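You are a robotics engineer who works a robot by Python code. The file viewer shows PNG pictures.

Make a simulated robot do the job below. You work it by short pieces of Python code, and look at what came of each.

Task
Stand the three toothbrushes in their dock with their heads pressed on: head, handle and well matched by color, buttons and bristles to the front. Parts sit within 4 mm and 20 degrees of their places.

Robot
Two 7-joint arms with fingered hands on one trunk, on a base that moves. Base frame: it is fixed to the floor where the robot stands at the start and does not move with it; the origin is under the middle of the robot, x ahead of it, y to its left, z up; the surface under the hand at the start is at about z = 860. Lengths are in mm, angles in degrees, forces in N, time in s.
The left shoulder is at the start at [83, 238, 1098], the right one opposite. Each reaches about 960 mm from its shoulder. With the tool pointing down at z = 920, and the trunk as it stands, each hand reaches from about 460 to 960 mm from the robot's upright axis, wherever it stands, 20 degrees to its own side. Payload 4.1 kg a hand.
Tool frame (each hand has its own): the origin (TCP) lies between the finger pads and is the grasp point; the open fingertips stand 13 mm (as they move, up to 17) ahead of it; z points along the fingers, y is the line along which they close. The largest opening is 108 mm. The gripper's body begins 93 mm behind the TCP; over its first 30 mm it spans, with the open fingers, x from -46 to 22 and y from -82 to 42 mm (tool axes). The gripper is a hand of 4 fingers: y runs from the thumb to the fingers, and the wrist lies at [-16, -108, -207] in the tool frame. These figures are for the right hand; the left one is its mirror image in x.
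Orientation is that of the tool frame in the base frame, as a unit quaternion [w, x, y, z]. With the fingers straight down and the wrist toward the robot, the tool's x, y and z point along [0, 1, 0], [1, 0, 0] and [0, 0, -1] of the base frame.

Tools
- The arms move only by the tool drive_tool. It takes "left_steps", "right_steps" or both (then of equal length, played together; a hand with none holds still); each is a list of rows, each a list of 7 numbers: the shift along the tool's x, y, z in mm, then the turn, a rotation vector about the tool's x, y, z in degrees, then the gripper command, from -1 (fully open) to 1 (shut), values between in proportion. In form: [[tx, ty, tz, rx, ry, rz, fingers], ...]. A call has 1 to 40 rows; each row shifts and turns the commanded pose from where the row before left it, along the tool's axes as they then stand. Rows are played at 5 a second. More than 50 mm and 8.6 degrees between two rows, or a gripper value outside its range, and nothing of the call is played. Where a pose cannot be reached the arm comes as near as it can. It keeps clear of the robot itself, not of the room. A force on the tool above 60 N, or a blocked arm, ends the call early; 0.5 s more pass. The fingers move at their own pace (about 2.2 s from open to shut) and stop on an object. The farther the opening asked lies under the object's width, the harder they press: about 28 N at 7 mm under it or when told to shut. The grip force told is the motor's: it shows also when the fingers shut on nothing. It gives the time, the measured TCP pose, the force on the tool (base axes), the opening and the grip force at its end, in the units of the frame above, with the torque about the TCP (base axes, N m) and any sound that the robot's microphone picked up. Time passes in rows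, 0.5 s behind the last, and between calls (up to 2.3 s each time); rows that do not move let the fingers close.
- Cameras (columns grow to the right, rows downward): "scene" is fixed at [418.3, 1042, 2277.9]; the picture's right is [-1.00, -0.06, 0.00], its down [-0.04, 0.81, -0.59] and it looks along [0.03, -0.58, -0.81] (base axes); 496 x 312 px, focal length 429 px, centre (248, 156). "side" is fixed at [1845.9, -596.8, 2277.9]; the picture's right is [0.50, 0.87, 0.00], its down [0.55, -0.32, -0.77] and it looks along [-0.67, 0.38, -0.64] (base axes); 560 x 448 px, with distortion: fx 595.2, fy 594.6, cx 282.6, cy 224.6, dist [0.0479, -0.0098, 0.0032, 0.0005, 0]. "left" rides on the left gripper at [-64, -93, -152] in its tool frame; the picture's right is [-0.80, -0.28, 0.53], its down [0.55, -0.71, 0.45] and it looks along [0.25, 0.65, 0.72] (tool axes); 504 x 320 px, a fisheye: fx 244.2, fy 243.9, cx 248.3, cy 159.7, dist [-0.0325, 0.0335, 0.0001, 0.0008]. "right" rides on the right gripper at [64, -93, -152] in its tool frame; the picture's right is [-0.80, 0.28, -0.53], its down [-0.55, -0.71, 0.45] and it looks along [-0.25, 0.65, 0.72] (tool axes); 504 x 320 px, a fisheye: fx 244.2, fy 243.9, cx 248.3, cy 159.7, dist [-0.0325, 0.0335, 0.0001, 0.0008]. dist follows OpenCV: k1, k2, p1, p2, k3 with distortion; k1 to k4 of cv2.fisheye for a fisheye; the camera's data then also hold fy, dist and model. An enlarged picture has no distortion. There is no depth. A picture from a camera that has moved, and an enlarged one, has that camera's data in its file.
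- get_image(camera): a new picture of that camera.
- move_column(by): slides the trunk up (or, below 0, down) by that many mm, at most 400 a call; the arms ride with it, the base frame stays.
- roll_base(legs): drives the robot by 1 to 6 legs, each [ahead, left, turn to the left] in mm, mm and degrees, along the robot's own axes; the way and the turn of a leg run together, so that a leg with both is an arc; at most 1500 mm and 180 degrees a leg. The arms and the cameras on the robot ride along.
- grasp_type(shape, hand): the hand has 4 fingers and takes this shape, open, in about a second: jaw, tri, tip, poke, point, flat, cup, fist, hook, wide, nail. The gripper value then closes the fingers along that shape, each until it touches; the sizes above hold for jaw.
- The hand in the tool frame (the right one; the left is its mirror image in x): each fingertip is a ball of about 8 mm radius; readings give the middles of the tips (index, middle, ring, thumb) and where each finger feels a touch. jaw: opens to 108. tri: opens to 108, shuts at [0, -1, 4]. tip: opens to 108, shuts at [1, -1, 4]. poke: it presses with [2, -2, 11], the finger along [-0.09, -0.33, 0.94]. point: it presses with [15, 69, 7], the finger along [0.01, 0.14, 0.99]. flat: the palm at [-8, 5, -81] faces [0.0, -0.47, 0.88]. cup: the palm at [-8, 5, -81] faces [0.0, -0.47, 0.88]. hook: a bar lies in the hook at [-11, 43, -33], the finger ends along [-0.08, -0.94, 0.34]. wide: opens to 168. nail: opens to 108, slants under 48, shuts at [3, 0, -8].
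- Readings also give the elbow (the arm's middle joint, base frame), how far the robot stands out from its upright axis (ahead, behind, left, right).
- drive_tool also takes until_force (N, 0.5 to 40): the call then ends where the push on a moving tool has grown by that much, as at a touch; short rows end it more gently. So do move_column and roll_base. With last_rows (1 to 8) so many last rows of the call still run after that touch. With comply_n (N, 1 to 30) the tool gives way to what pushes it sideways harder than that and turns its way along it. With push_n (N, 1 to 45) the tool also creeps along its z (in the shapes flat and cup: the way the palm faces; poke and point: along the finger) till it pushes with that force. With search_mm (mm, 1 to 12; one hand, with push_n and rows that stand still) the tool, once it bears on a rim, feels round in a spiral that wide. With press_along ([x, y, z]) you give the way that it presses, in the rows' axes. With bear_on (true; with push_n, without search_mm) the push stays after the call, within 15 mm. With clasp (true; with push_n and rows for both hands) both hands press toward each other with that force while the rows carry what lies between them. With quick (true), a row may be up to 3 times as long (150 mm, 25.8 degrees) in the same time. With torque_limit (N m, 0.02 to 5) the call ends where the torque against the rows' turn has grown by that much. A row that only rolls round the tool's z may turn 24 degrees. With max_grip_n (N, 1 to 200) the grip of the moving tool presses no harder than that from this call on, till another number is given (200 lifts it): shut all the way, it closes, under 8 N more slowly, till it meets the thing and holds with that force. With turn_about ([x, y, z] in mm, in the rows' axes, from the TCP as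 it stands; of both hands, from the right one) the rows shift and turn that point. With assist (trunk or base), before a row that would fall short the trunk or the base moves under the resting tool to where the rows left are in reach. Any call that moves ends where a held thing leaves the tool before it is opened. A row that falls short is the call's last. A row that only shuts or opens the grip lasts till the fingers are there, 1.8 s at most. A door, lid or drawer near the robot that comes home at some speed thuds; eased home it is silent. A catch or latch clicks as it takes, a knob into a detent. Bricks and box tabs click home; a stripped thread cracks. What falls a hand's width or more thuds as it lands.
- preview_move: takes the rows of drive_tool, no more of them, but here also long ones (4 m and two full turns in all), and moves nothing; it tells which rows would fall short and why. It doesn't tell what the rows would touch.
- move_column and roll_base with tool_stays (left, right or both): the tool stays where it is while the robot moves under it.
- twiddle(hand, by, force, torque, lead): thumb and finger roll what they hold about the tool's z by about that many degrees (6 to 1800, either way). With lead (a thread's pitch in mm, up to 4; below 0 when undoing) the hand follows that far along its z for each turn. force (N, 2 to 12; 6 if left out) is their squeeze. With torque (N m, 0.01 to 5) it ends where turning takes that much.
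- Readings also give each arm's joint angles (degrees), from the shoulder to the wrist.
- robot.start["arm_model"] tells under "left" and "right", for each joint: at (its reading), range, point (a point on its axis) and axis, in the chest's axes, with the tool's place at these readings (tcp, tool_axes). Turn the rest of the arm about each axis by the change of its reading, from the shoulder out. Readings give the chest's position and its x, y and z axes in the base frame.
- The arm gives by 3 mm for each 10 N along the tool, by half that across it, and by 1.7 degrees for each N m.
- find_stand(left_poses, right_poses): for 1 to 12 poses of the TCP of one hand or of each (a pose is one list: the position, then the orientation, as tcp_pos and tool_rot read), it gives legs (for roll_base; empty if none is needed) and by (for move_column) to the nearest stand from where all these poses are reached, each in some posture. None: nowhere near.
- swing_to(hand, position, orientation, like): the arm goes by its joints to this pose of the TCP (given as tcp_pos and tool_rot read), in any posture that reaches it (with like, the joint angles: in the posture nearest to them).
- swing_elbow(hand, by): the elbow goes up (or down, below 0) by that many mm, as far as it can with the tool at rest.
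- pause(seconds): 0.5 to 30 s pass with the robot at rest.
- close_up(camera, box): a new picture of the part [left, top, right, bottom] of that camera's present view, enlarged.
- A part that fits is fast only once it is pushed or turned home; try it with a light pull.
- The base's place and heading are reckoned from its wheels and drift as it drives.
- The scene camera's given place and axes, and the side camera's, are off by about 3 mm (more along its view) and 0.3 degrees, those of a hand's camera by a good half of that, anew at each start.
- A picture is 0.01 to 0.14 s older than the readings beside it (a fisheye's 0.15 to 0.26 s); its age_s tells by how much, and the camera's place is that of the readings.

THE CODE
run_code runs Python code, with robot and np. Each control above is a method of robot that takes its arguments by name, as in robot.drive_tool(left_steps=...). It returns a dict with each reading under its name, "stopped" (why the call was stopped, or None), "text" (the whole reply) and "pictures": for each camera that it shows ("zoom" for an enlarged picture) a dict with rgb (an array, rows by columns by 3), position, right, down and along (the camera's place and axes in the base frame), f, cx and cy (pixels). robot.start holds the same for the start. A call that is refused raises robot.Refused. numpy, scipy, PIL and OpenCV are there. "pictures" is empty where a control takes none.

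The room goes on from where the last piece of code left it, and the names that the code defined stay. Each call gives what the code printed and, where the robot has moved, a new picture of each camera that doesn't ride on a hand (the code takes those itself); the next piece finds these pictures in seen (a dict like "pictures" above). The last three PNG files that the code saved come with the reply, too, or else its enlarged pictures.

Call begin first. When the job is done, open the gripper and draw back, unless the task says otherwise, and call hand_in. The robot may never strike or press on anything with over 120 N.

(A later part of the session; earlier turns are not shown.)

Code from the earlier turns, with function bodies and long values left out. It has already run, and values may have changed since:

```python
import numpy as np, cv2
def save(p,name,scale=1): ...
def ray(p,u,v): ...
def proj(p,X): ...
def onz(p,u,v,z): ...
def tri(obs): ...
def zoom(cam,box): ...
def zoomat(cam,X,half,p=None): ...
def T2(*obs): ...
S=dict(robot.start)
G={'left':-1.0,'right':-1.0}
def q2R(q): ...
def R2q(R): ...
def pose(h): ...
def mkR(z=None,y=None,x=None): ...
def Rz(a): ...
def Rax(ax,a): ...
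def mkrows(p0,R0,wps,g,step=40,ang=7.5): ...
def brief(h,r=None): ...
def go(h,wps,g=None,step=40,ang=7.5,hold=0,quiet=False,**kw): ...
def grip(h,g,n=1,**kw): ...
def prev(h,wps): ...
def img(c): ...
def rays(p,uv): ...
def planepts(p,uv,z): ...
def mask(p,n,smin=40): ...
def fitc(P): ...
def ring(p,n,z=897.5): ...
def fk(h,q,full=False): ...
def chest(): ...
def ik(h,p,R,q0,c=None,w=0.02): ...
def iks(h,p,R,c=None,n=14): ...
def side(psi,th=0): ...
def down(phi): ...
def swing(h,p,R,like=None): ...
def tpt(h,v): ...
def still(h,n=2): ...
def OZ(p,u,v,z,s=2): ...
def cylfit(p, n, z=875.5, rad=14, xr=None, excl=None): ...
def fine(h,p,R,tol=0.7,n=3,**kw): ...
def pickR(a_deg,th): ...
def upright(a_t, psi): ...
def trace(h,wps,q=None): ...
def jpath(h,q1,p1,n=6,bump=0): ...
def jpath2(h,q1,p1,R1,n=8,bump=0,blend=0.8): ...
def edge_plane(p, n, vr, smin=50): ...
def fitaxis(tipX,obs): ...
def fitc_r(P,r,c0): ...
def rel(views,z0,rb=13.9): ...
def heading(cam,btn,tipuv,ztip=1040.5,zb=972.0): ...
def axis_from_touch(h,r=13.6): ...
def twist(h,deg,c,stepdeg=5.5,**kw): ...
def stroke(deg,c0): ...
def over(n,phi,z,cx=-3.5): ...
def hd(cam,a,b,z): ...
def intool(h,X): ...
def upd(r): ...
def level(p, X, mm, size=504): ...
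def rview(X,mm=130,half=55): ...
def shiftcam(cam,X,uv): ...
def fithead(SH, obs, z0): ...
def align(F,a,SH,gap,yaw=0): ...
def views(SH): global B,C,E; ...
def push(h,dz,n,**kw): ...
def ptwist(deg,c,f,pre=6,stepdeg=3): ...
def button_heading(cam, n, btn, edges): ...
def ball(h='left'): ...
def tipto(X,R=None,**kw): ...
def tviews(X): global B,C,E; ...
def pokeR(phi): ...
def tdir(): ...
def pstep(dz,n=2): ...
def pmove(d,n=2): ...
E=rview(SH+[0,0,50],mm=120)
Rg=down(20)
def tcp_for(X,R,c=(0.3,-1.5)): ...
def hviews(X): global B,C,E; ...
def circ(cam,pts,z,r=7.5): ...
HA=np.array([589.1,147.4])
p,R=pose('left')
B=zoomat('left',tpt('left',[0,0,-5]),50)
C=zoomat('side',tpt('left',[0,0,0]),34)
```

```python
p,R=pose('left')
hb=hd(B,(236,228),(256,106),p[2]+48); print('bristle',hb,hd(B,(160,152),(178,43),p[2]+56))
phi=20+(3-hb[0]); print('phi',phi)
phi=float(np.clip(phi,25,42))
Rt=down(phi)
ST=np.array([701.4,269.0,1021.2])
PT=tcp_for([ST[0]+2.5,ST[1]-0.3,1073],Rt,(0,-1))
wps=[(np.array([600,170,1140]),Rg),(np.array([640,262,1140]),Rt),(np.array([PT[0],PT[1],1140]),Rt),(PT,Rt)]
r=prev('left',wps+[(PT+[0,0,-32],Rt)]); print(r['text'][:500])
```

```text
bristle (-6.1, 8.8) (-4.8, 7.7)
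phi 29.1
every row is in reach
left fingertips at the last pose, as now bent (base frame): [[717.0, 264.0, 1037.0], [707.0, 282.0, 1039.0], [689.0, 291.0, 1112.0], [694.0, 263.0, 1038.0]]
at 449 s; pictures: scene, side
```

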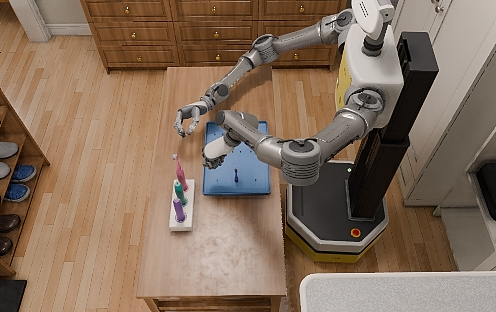

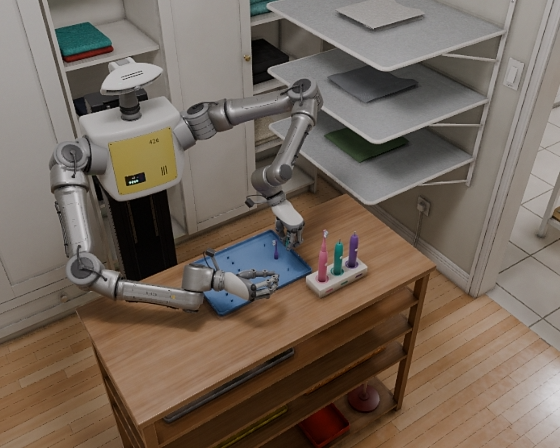

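```python
go('left',wps[:3],step=15,ang=3); print(S['left_elbow'])
go('left',wps[3:],step=8,hold=1,until_force=3); print(S['left_elbow'],S['left_joint angles'])
def dviews(SHx,dz=45):
    global E,B,C
    E=rview(SHx+[0,0,dz+15],mm=140,half=52); save(E,'c.png',2)
    B=zoomat('left',tpt('left',[0,0,20]),50); save(B,'a.png',2)
    C=zoomat('side',SHx+[0,0,dz+10],25); save(C,'b.png',2)
dviews(ST)
```

```text
left t 454.5 p [ 706.4  268.3 1139.6] z [-0.001, -0.002, -1.0] y [0.876, 0.482, -0.002] F [0.8, 0.4, 0.0] T [0.03, 0.0, -0.01] w 4.2 gf 7.1 stop None
   ['left_touch: [[-5.6, 3.1, 3.4], [4.7, 2.9, 3.8], -, [-0.3, -8.9, 3.3]]']
[293.4, 369.8, 1365.4]
left t 457.9 p [ 702.3  271.5 1074.2] z [0.004, 0.002, -1.0] y [0.873, 0.488, 0.004] F [1.8, 0.1, -0.3] T [-0.01, -0.02, 0.0] w 3.8 gf 7.0 stop None
   ['left_touch: [[-6.9, 3.7, 4.4], [5.2, 3.0, 4.4], -, [-0.4, -8.0, 3.7]]']
[301.2, 368.6, 1346.5] [101.8, 78.3, -101.6, 84.1, -100.8, 61.3, -119.0]
at 458 s; pictures: scene, side, c.png, a.png, b.png
```

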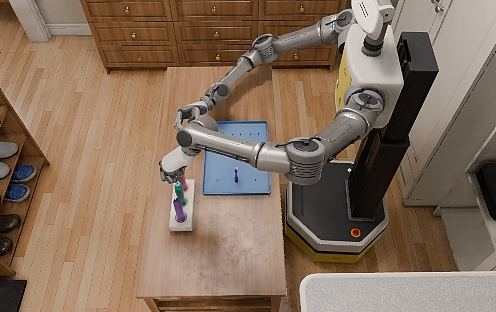

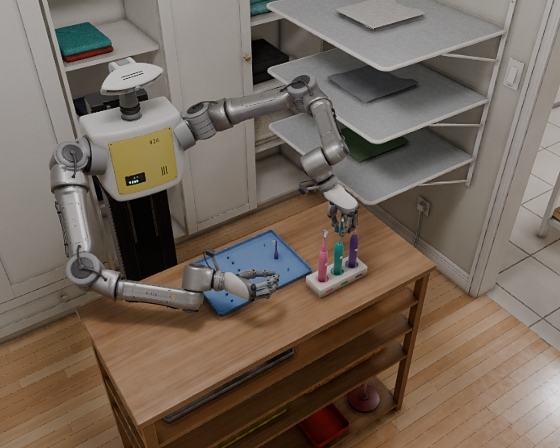

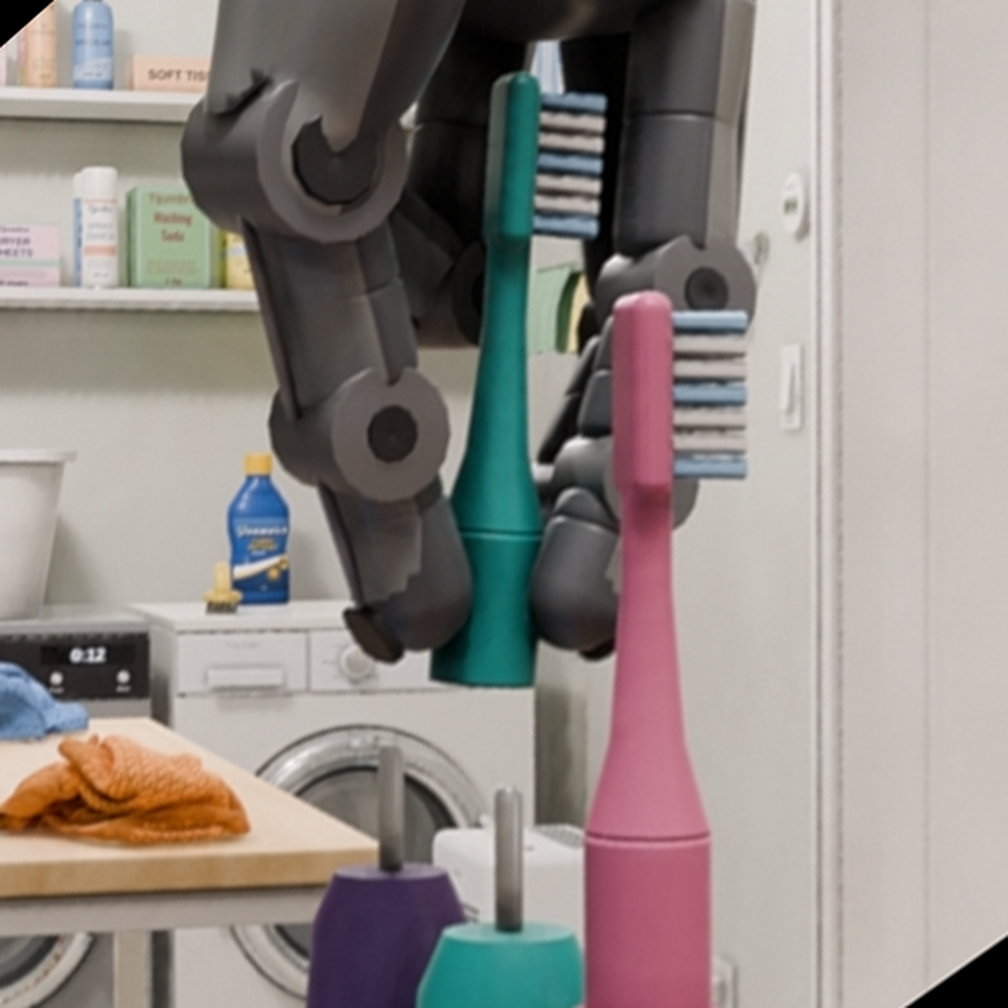

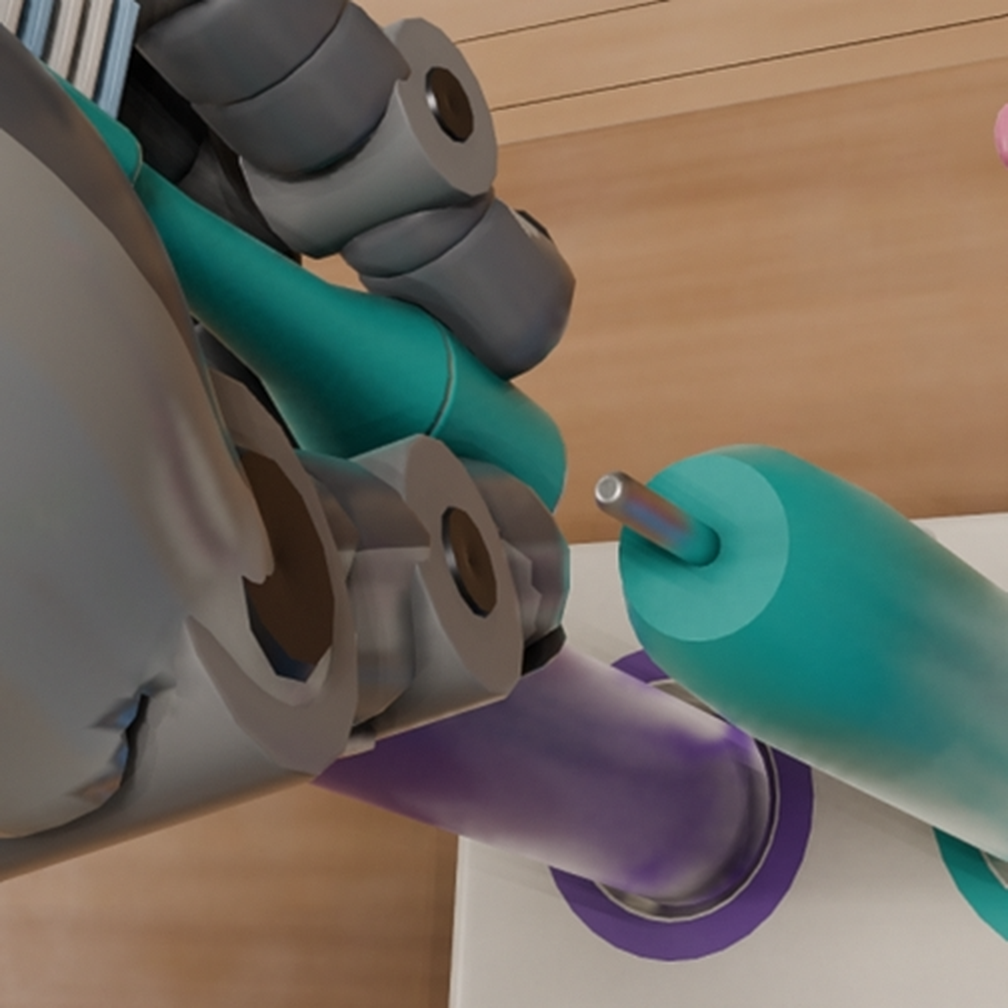

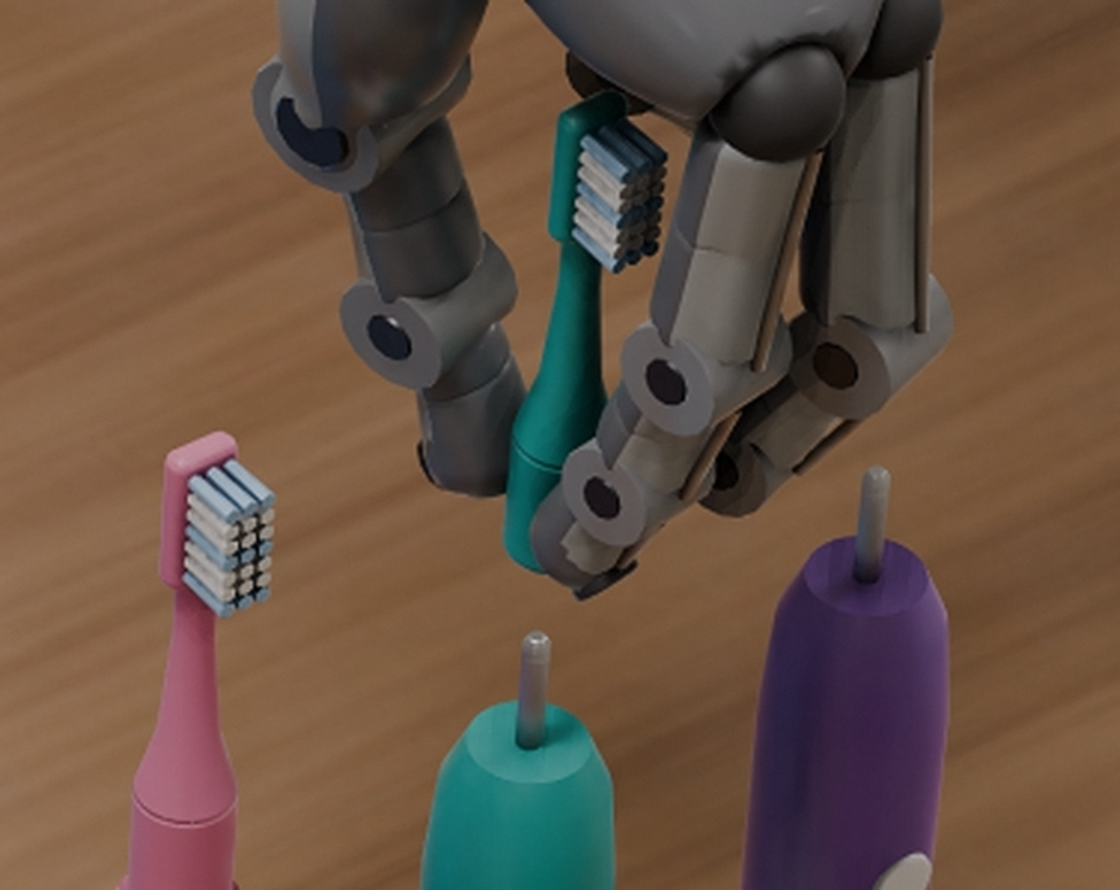

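```python
obs=[(E,(509,927),[('pt',(482,683),0),('pt',(515,75),83.5)]),
     (B,(704,543),[('circ',(443,328),21),('circ',(452,370),21),('circ',(447,400),21),('circ',(434,432),21),('circ',(550,417),0),('circ',(566,460),0),('circ',(562,490),0),('circ',(555,510),0)]),
     (C,(530,740),[('circ',(513,447),21),('circ',(535,463),21),('circ',(557,471),21),('circ',(520,566),0),('circ',(540,573),0),('pt',(593,107),83)])]
F,a=fithead(ST,obs,1055)
print('bristle side',hd(C,(585,138),(622,172),F[2]+80),hd(C,(576,236),(613,270),F[2]+65),'pink ref',hd(C,(190,478),(228,515),1102),hd(C,(186,576),(224,612),1087))
```

```text
foot-SH [-2.8  4.3 34.1] tilt deg [ 2.8 -2.5] res [ 0.2 -0.3  0.2  1.1 -0.1 -0.4 -0.4 -0.2 -0.4 -0.3 -0.2 -0.1  0.8  0.4
  0.6  0.5  0.  -0.3  0. ]
bristle side (1.4, 8.7) (1.7, 8.7) pink ref (1.6, 9.2) (2.6, 9.0)
at 458 s; pictures: none, as the robot has not moved
```

```python
P2,R2=align(F,a,ST,30,yaw=1); 
go('left',[(P2,R2)],step=3,ang=1.5,hold=1)
P3=P2+[0,0,-5.5]
go('left',[(P3,R2)],step=2,hold=1,until_force=3); print(P3)
dviews(ST,35)
```

```text
left t 459.2 p [ 704.7  267.6 1070.1] z [0.052, -0.037, -0.998] y [0.863, 0.504, 0.027] F [0.6, 0.5, 0.5] T [0.02, 0.02, 0.0] w 3.9 gf 7.1 stop None
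   ['left_touch: [[-6.5, 3.2, 3.9], [5.3, 3.5, 4.2], -, [-0.5, -7.8, 4.2]]']
left t 460.5 p [ 705.8  268.2 1064.9] z [0.052, -0.037, -0.998] y [0.863, 0.504, 0.027] F [-0.3, 1.1, 0.0] T [0.03, -0.01, 0.0] w 3.8 gf 6.7 stop None
   ['left_touch: [[-5.8, 2.9, 3.9], [6.2, 3.0, 3.4], -, [-0.2, -7.8, 4.2]]']
[ 704.2  268.1 1064.9]
at 461 s; pictures: scene, side, c.png, a.png, b.png
```

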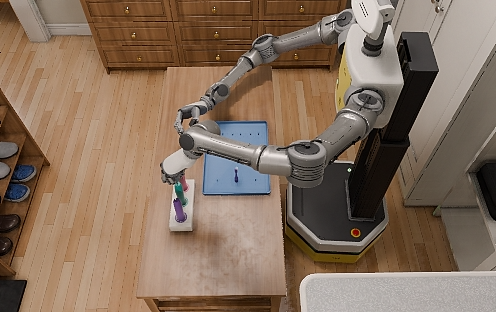

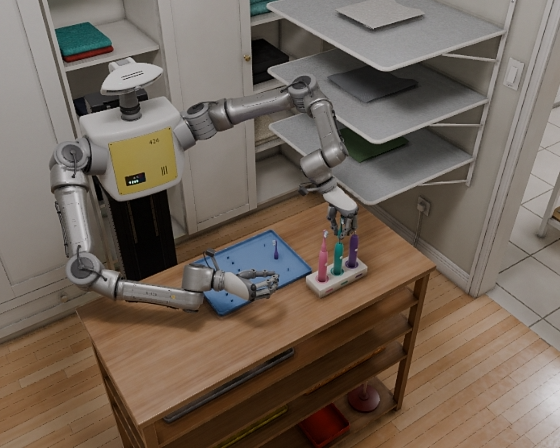

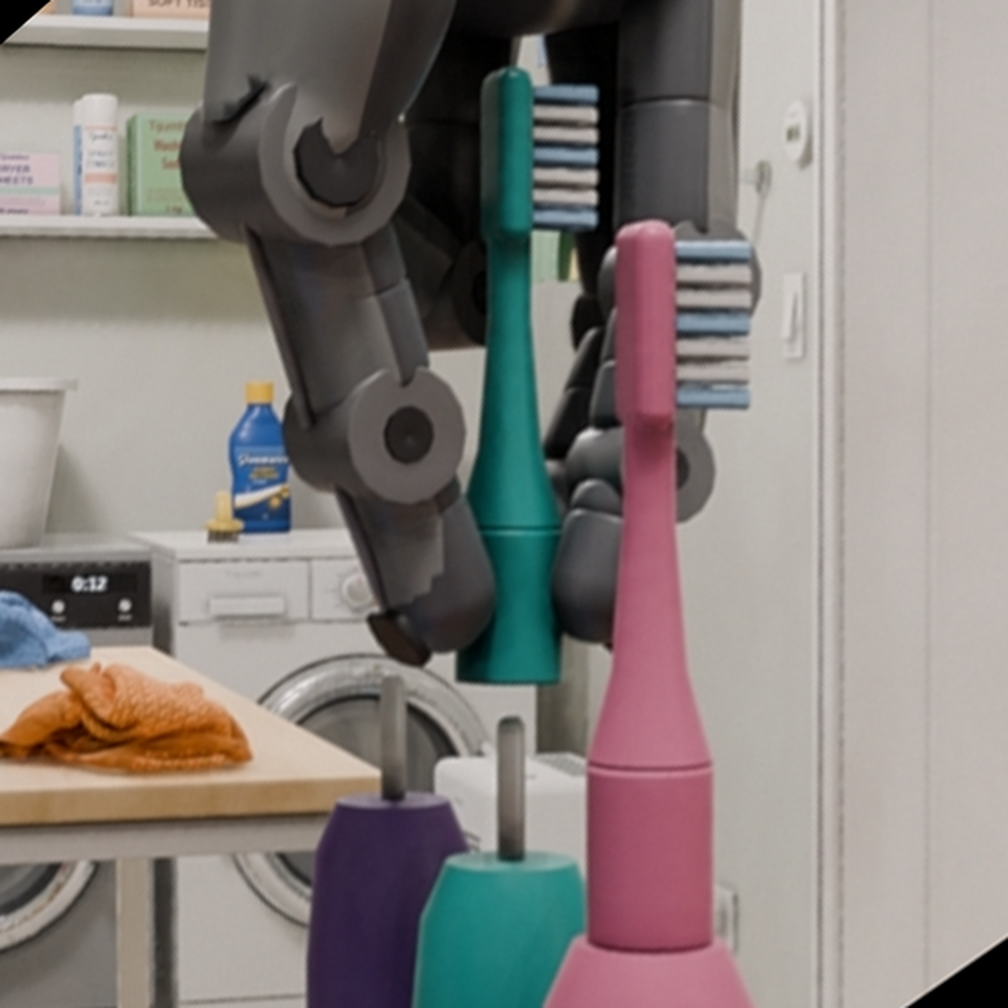

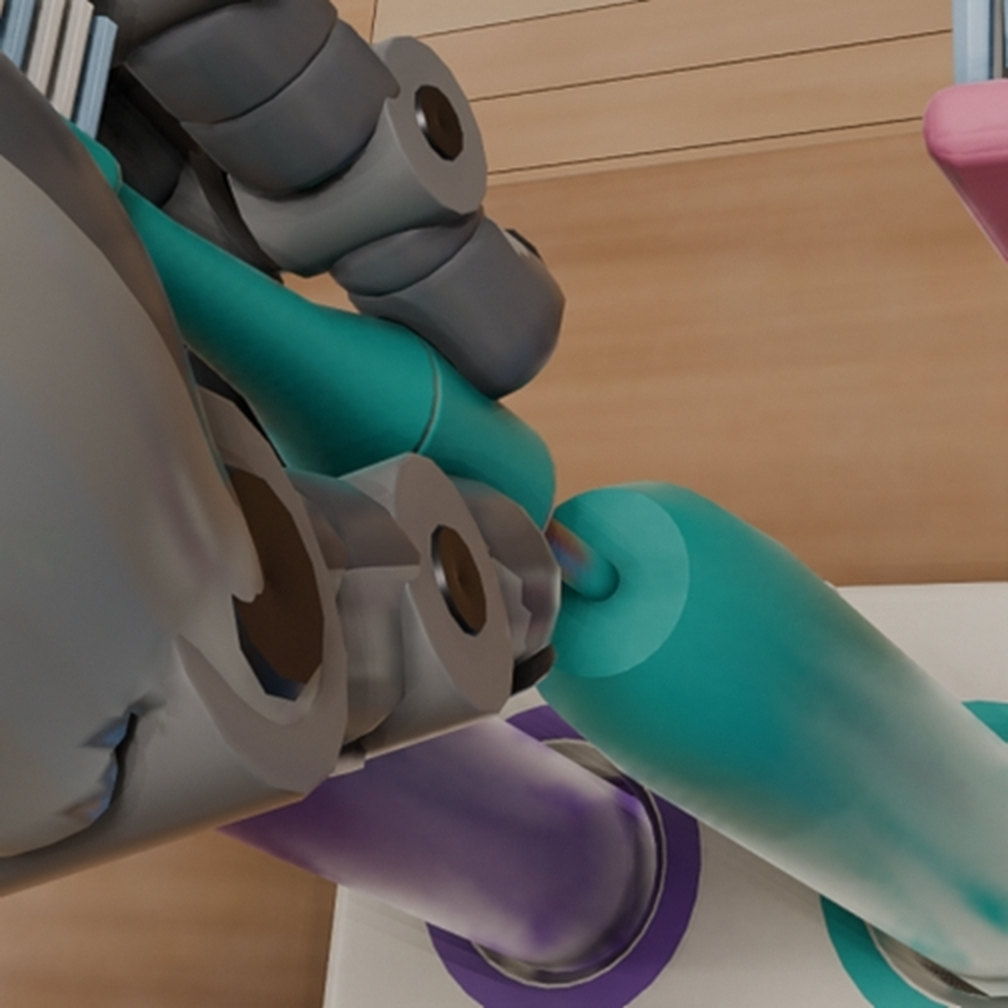

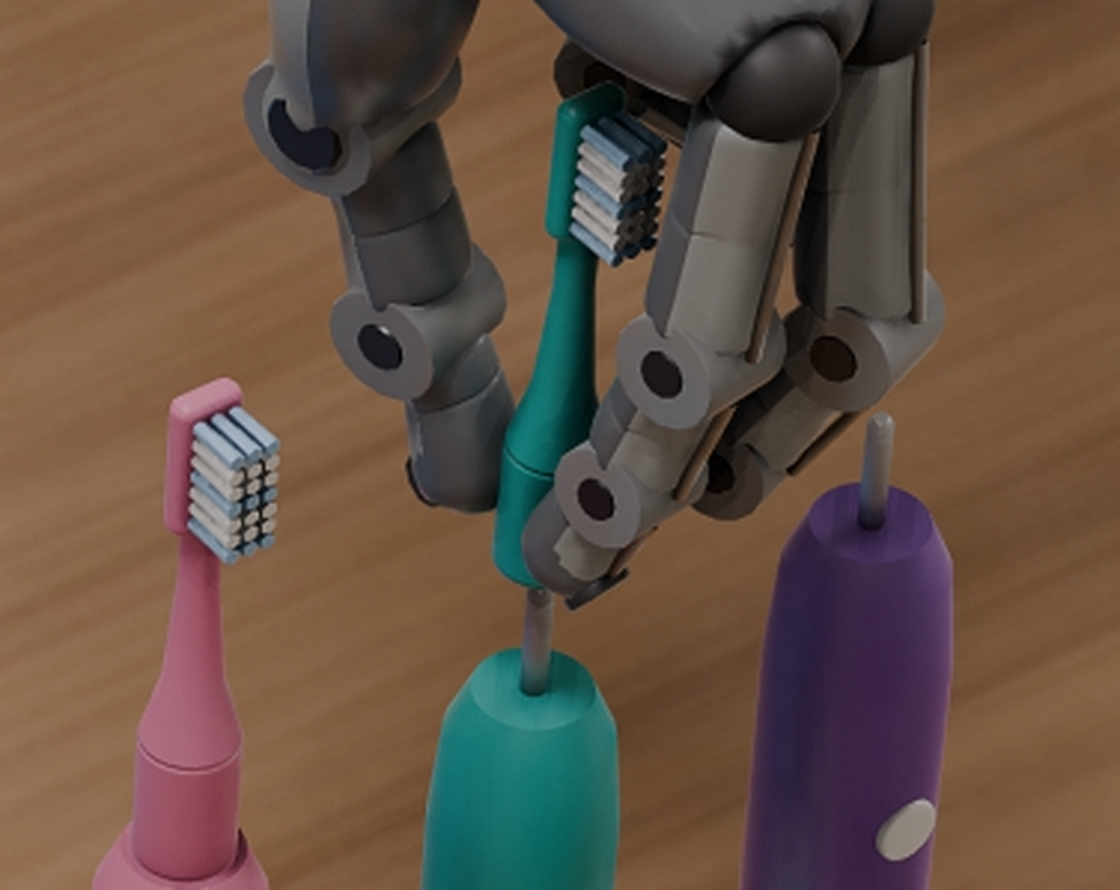

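```python
push('left',10,7,until_force=3); print(S.get('left_touch'))
dviews(ST,35)
```

```text
left t 462.4 p [ 705.6  267.9 1054.8] z [0.052, -0.037, -0.998] y [0.863, 0.504, 0.027] F [-0.1, -0.2, 0.6] T [-0.02, -0.02, -0.02] w 3.0 gf 7.1 stop None
[[-5.8, 3.7, 4.9], [6.6, 3.3, 3.9], None, [-0.1, -8.4, 3.8]]
at 462 s; pictures: scene, side, c.png, a.png, b.png
```

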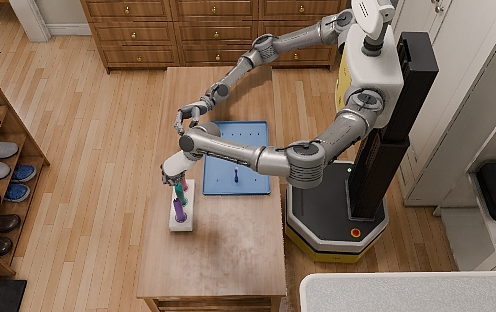

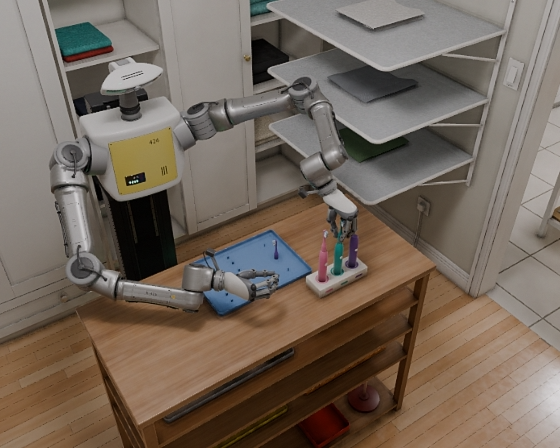

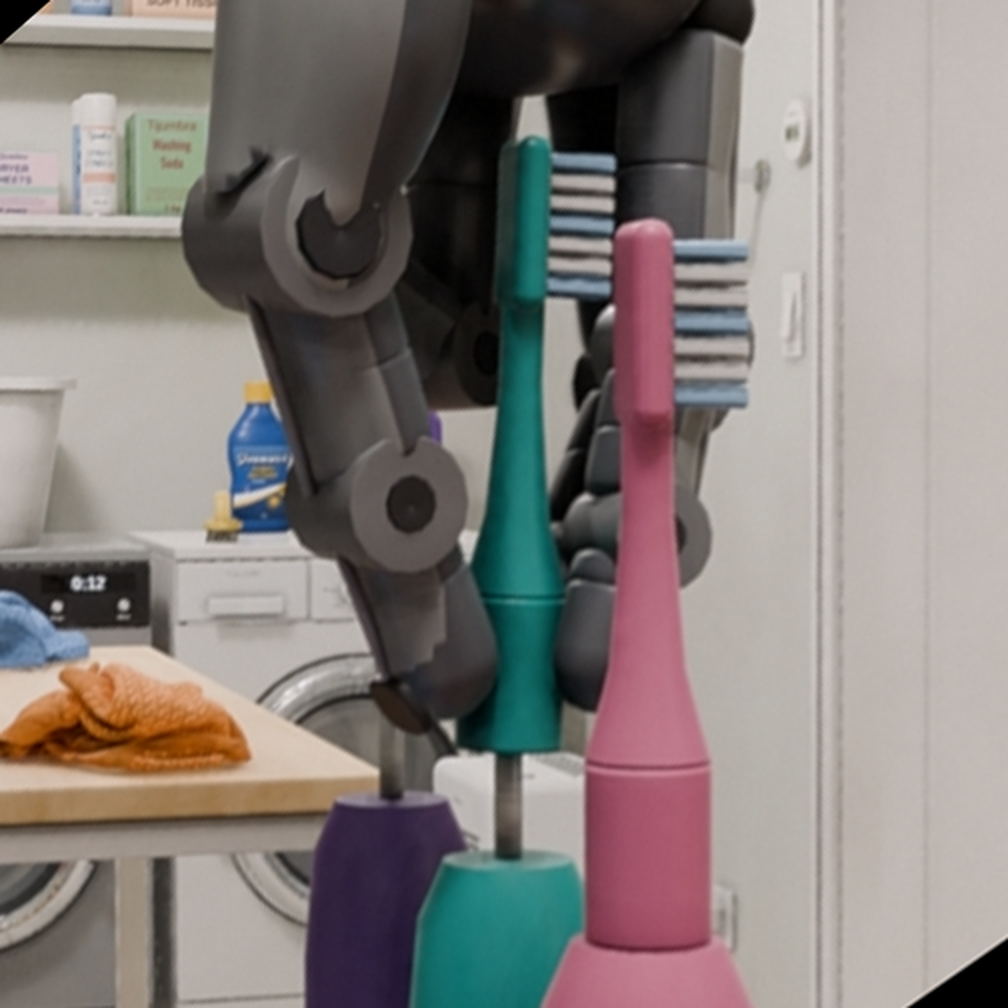

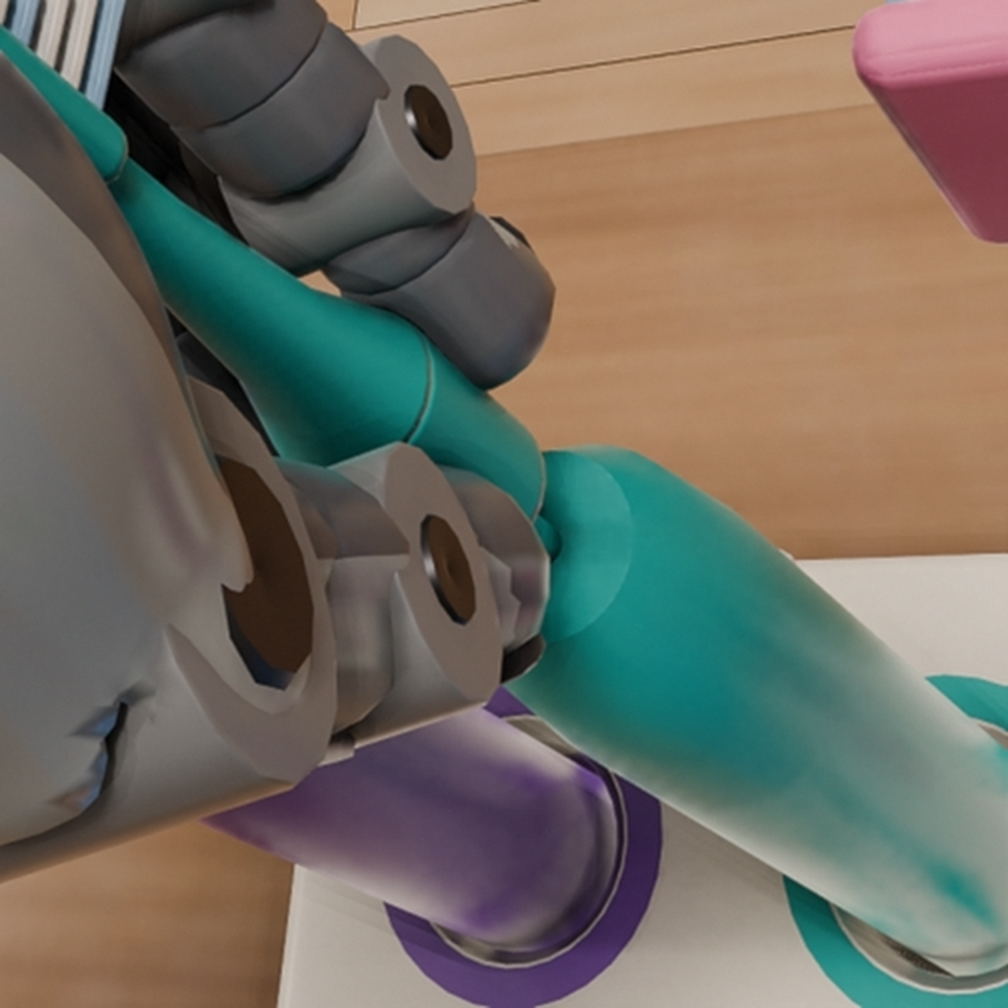

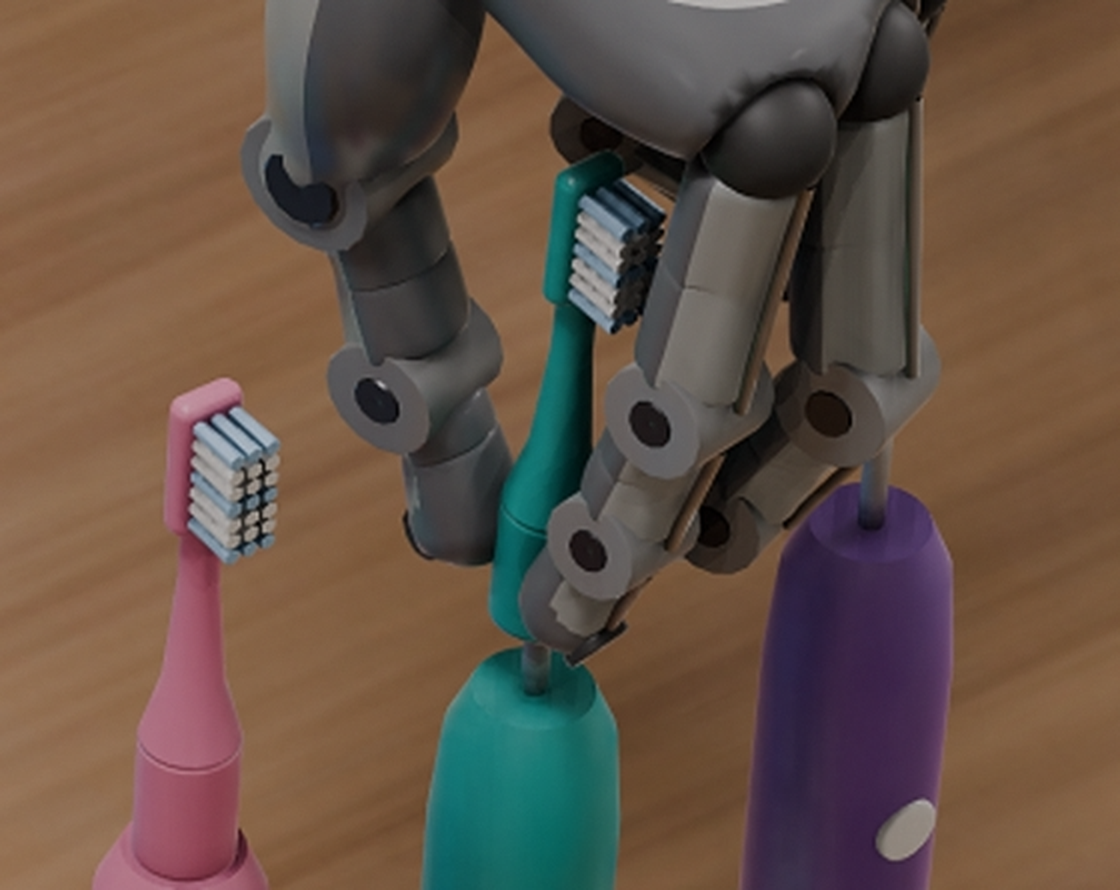

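```python
push('left',12,10,until_force=3); print(S.get('left_touch'))
dviews(ST,35)
```

```text
left t 464.0 p [ 706.4  268.3 1052. ] z [0.052, -0.037, -0.998] y [0.863, 0.504, 0.027] F [0.0, 0.1, 0.9] T [0.03, -0.03, -0.01] w 2.1 gf 9.6 stop stopped in row 5 (left hand): the force on the tool changed by as much as was asked; the commanded pose now lies on the row's line, as far along as the tool got
[[-7.1, 2.9, 5.2], [6.5, 2.7, 3.8], None, [-0.2, -7.7, 4.1]]
at 464 s; pictures: scene, side, c.png, a.png, b.png
```

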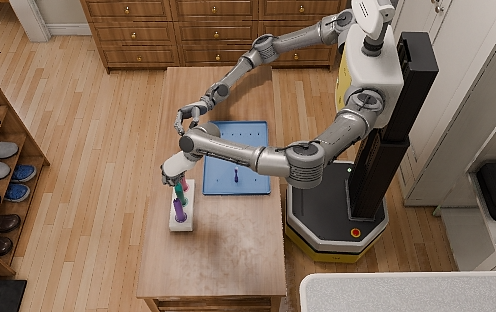

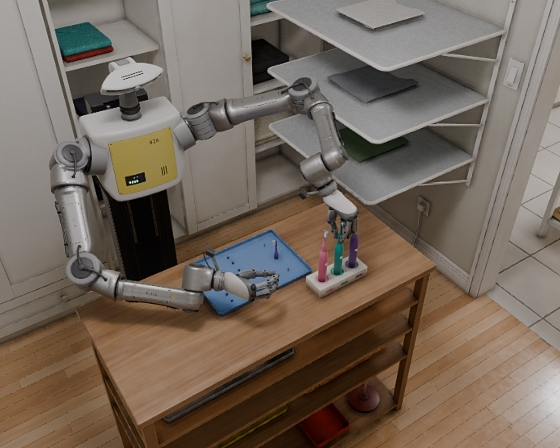

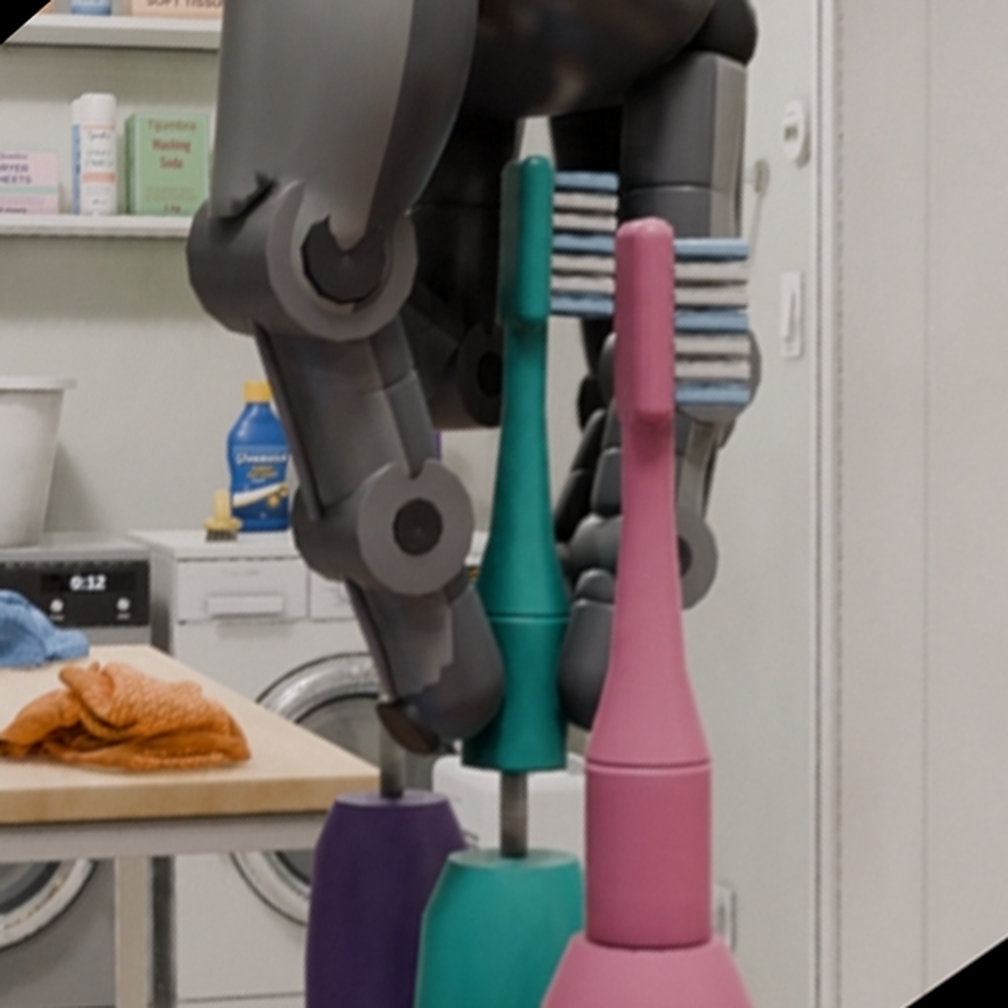

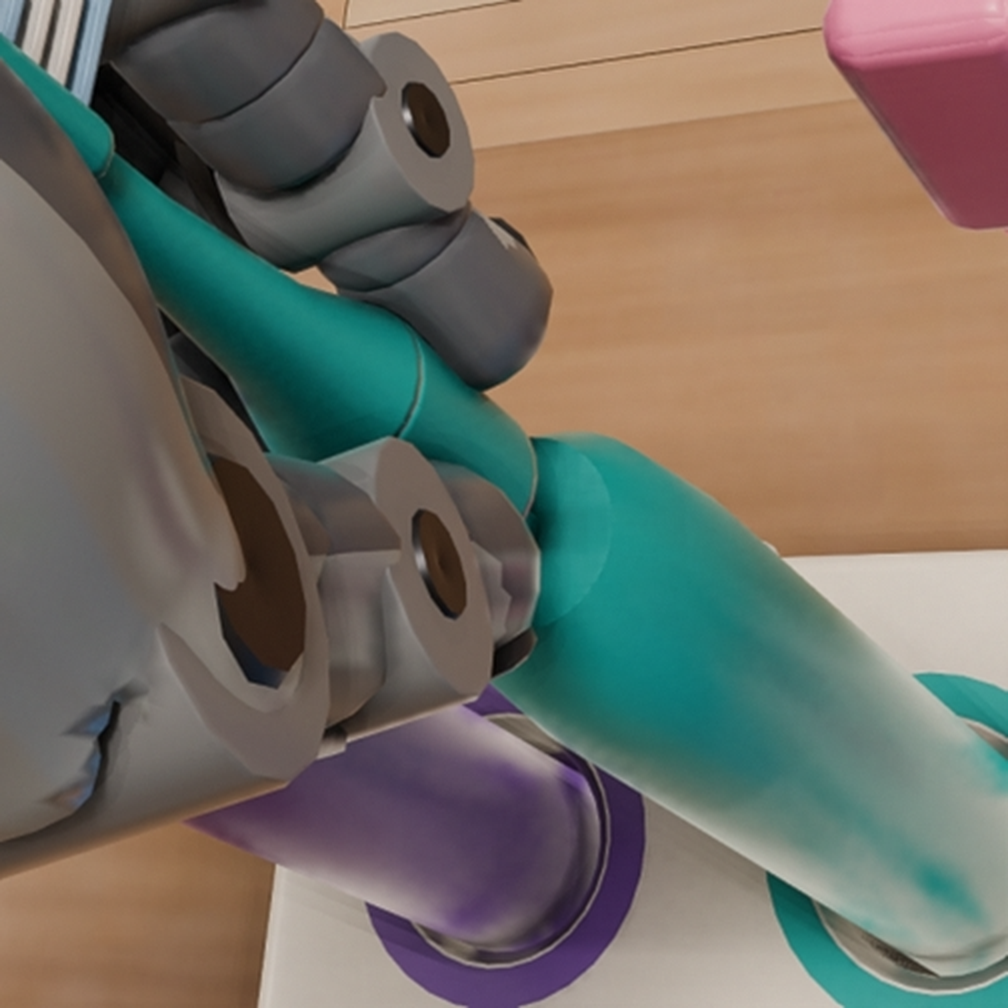

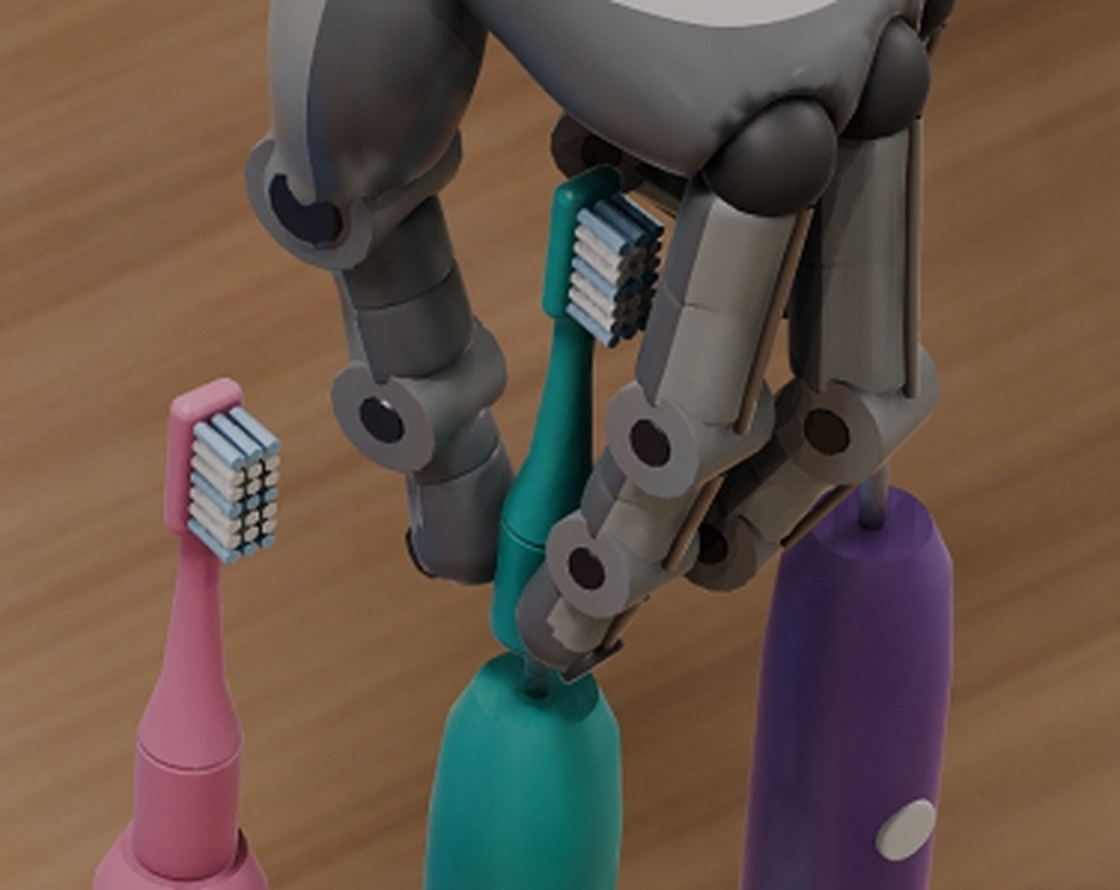

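```python
for i in range(4):
    push('left',2.2,2,max_grip_n=9); print('   ',S['left_fingertips'][0],S['left_fingertips'][1],S['left_fingertips'][3])
    if S['left_contact_force'][2]>4.5 or S['left_tcp_pos'][2]<1045: break
dviews(ST,35)
```

```text
left t 464.9 p [ 706.5  268.3 1049.9] z [0.052, -0.037, -0.998] y [0.863, 0.504, 0.027] F [0.2, 0.3, 1.2] T [0.02, 0.01, -0.04] w 3.5 gf 9.1 stop None
    [-10.1, 7.1, 5.2] [8.2, 6.3, 2.7] [0.2, -14.7, 2.5]
left t 465.8 p [ 704.6  268.4 1048.1] z [0.053, -0.037, -0.998] y [0.862, 0.506, 0.027] F [0.2, 0.5, 2.4] T [0.03, 0.02, 0.04] w 3.6 gf 9.2 stop None
    [-10.1, 7.1, 5.2] [9.1, 7.3, 3.8] [0.2, -14.7, 2.5]
left t 466.7 p [ 705.3  268.2 1046.7] z [0.052, -0.037, -0.998] y [0.863, 0.504, 0.027] F [-0.7, 0.1, 3.4] T [-0.01, -0.01, 0.03] w 3.3 gf 8.9 stop None
    [-10.1, 7.1, 5.2] [9.1, 7.3, 3.8] [0.2, -14.7, 2.5]
left t 467.6 p [ 705.4  268.6 1046.1] z [0.053, -0.037, -0.998] y [0.862, 0.506, 0.027] F [0.9, -0.7, 4.7] T [0.01, -0.01, 0.03] w 2.5 gf 9.3 stop None
    [-10.1, 7.1, 5.2] [9.1, 7.3, 3.8] [0.4, -14.2, 3.8]
at 468 s; pictures: scene, side, c.png, a.png, b.png
```

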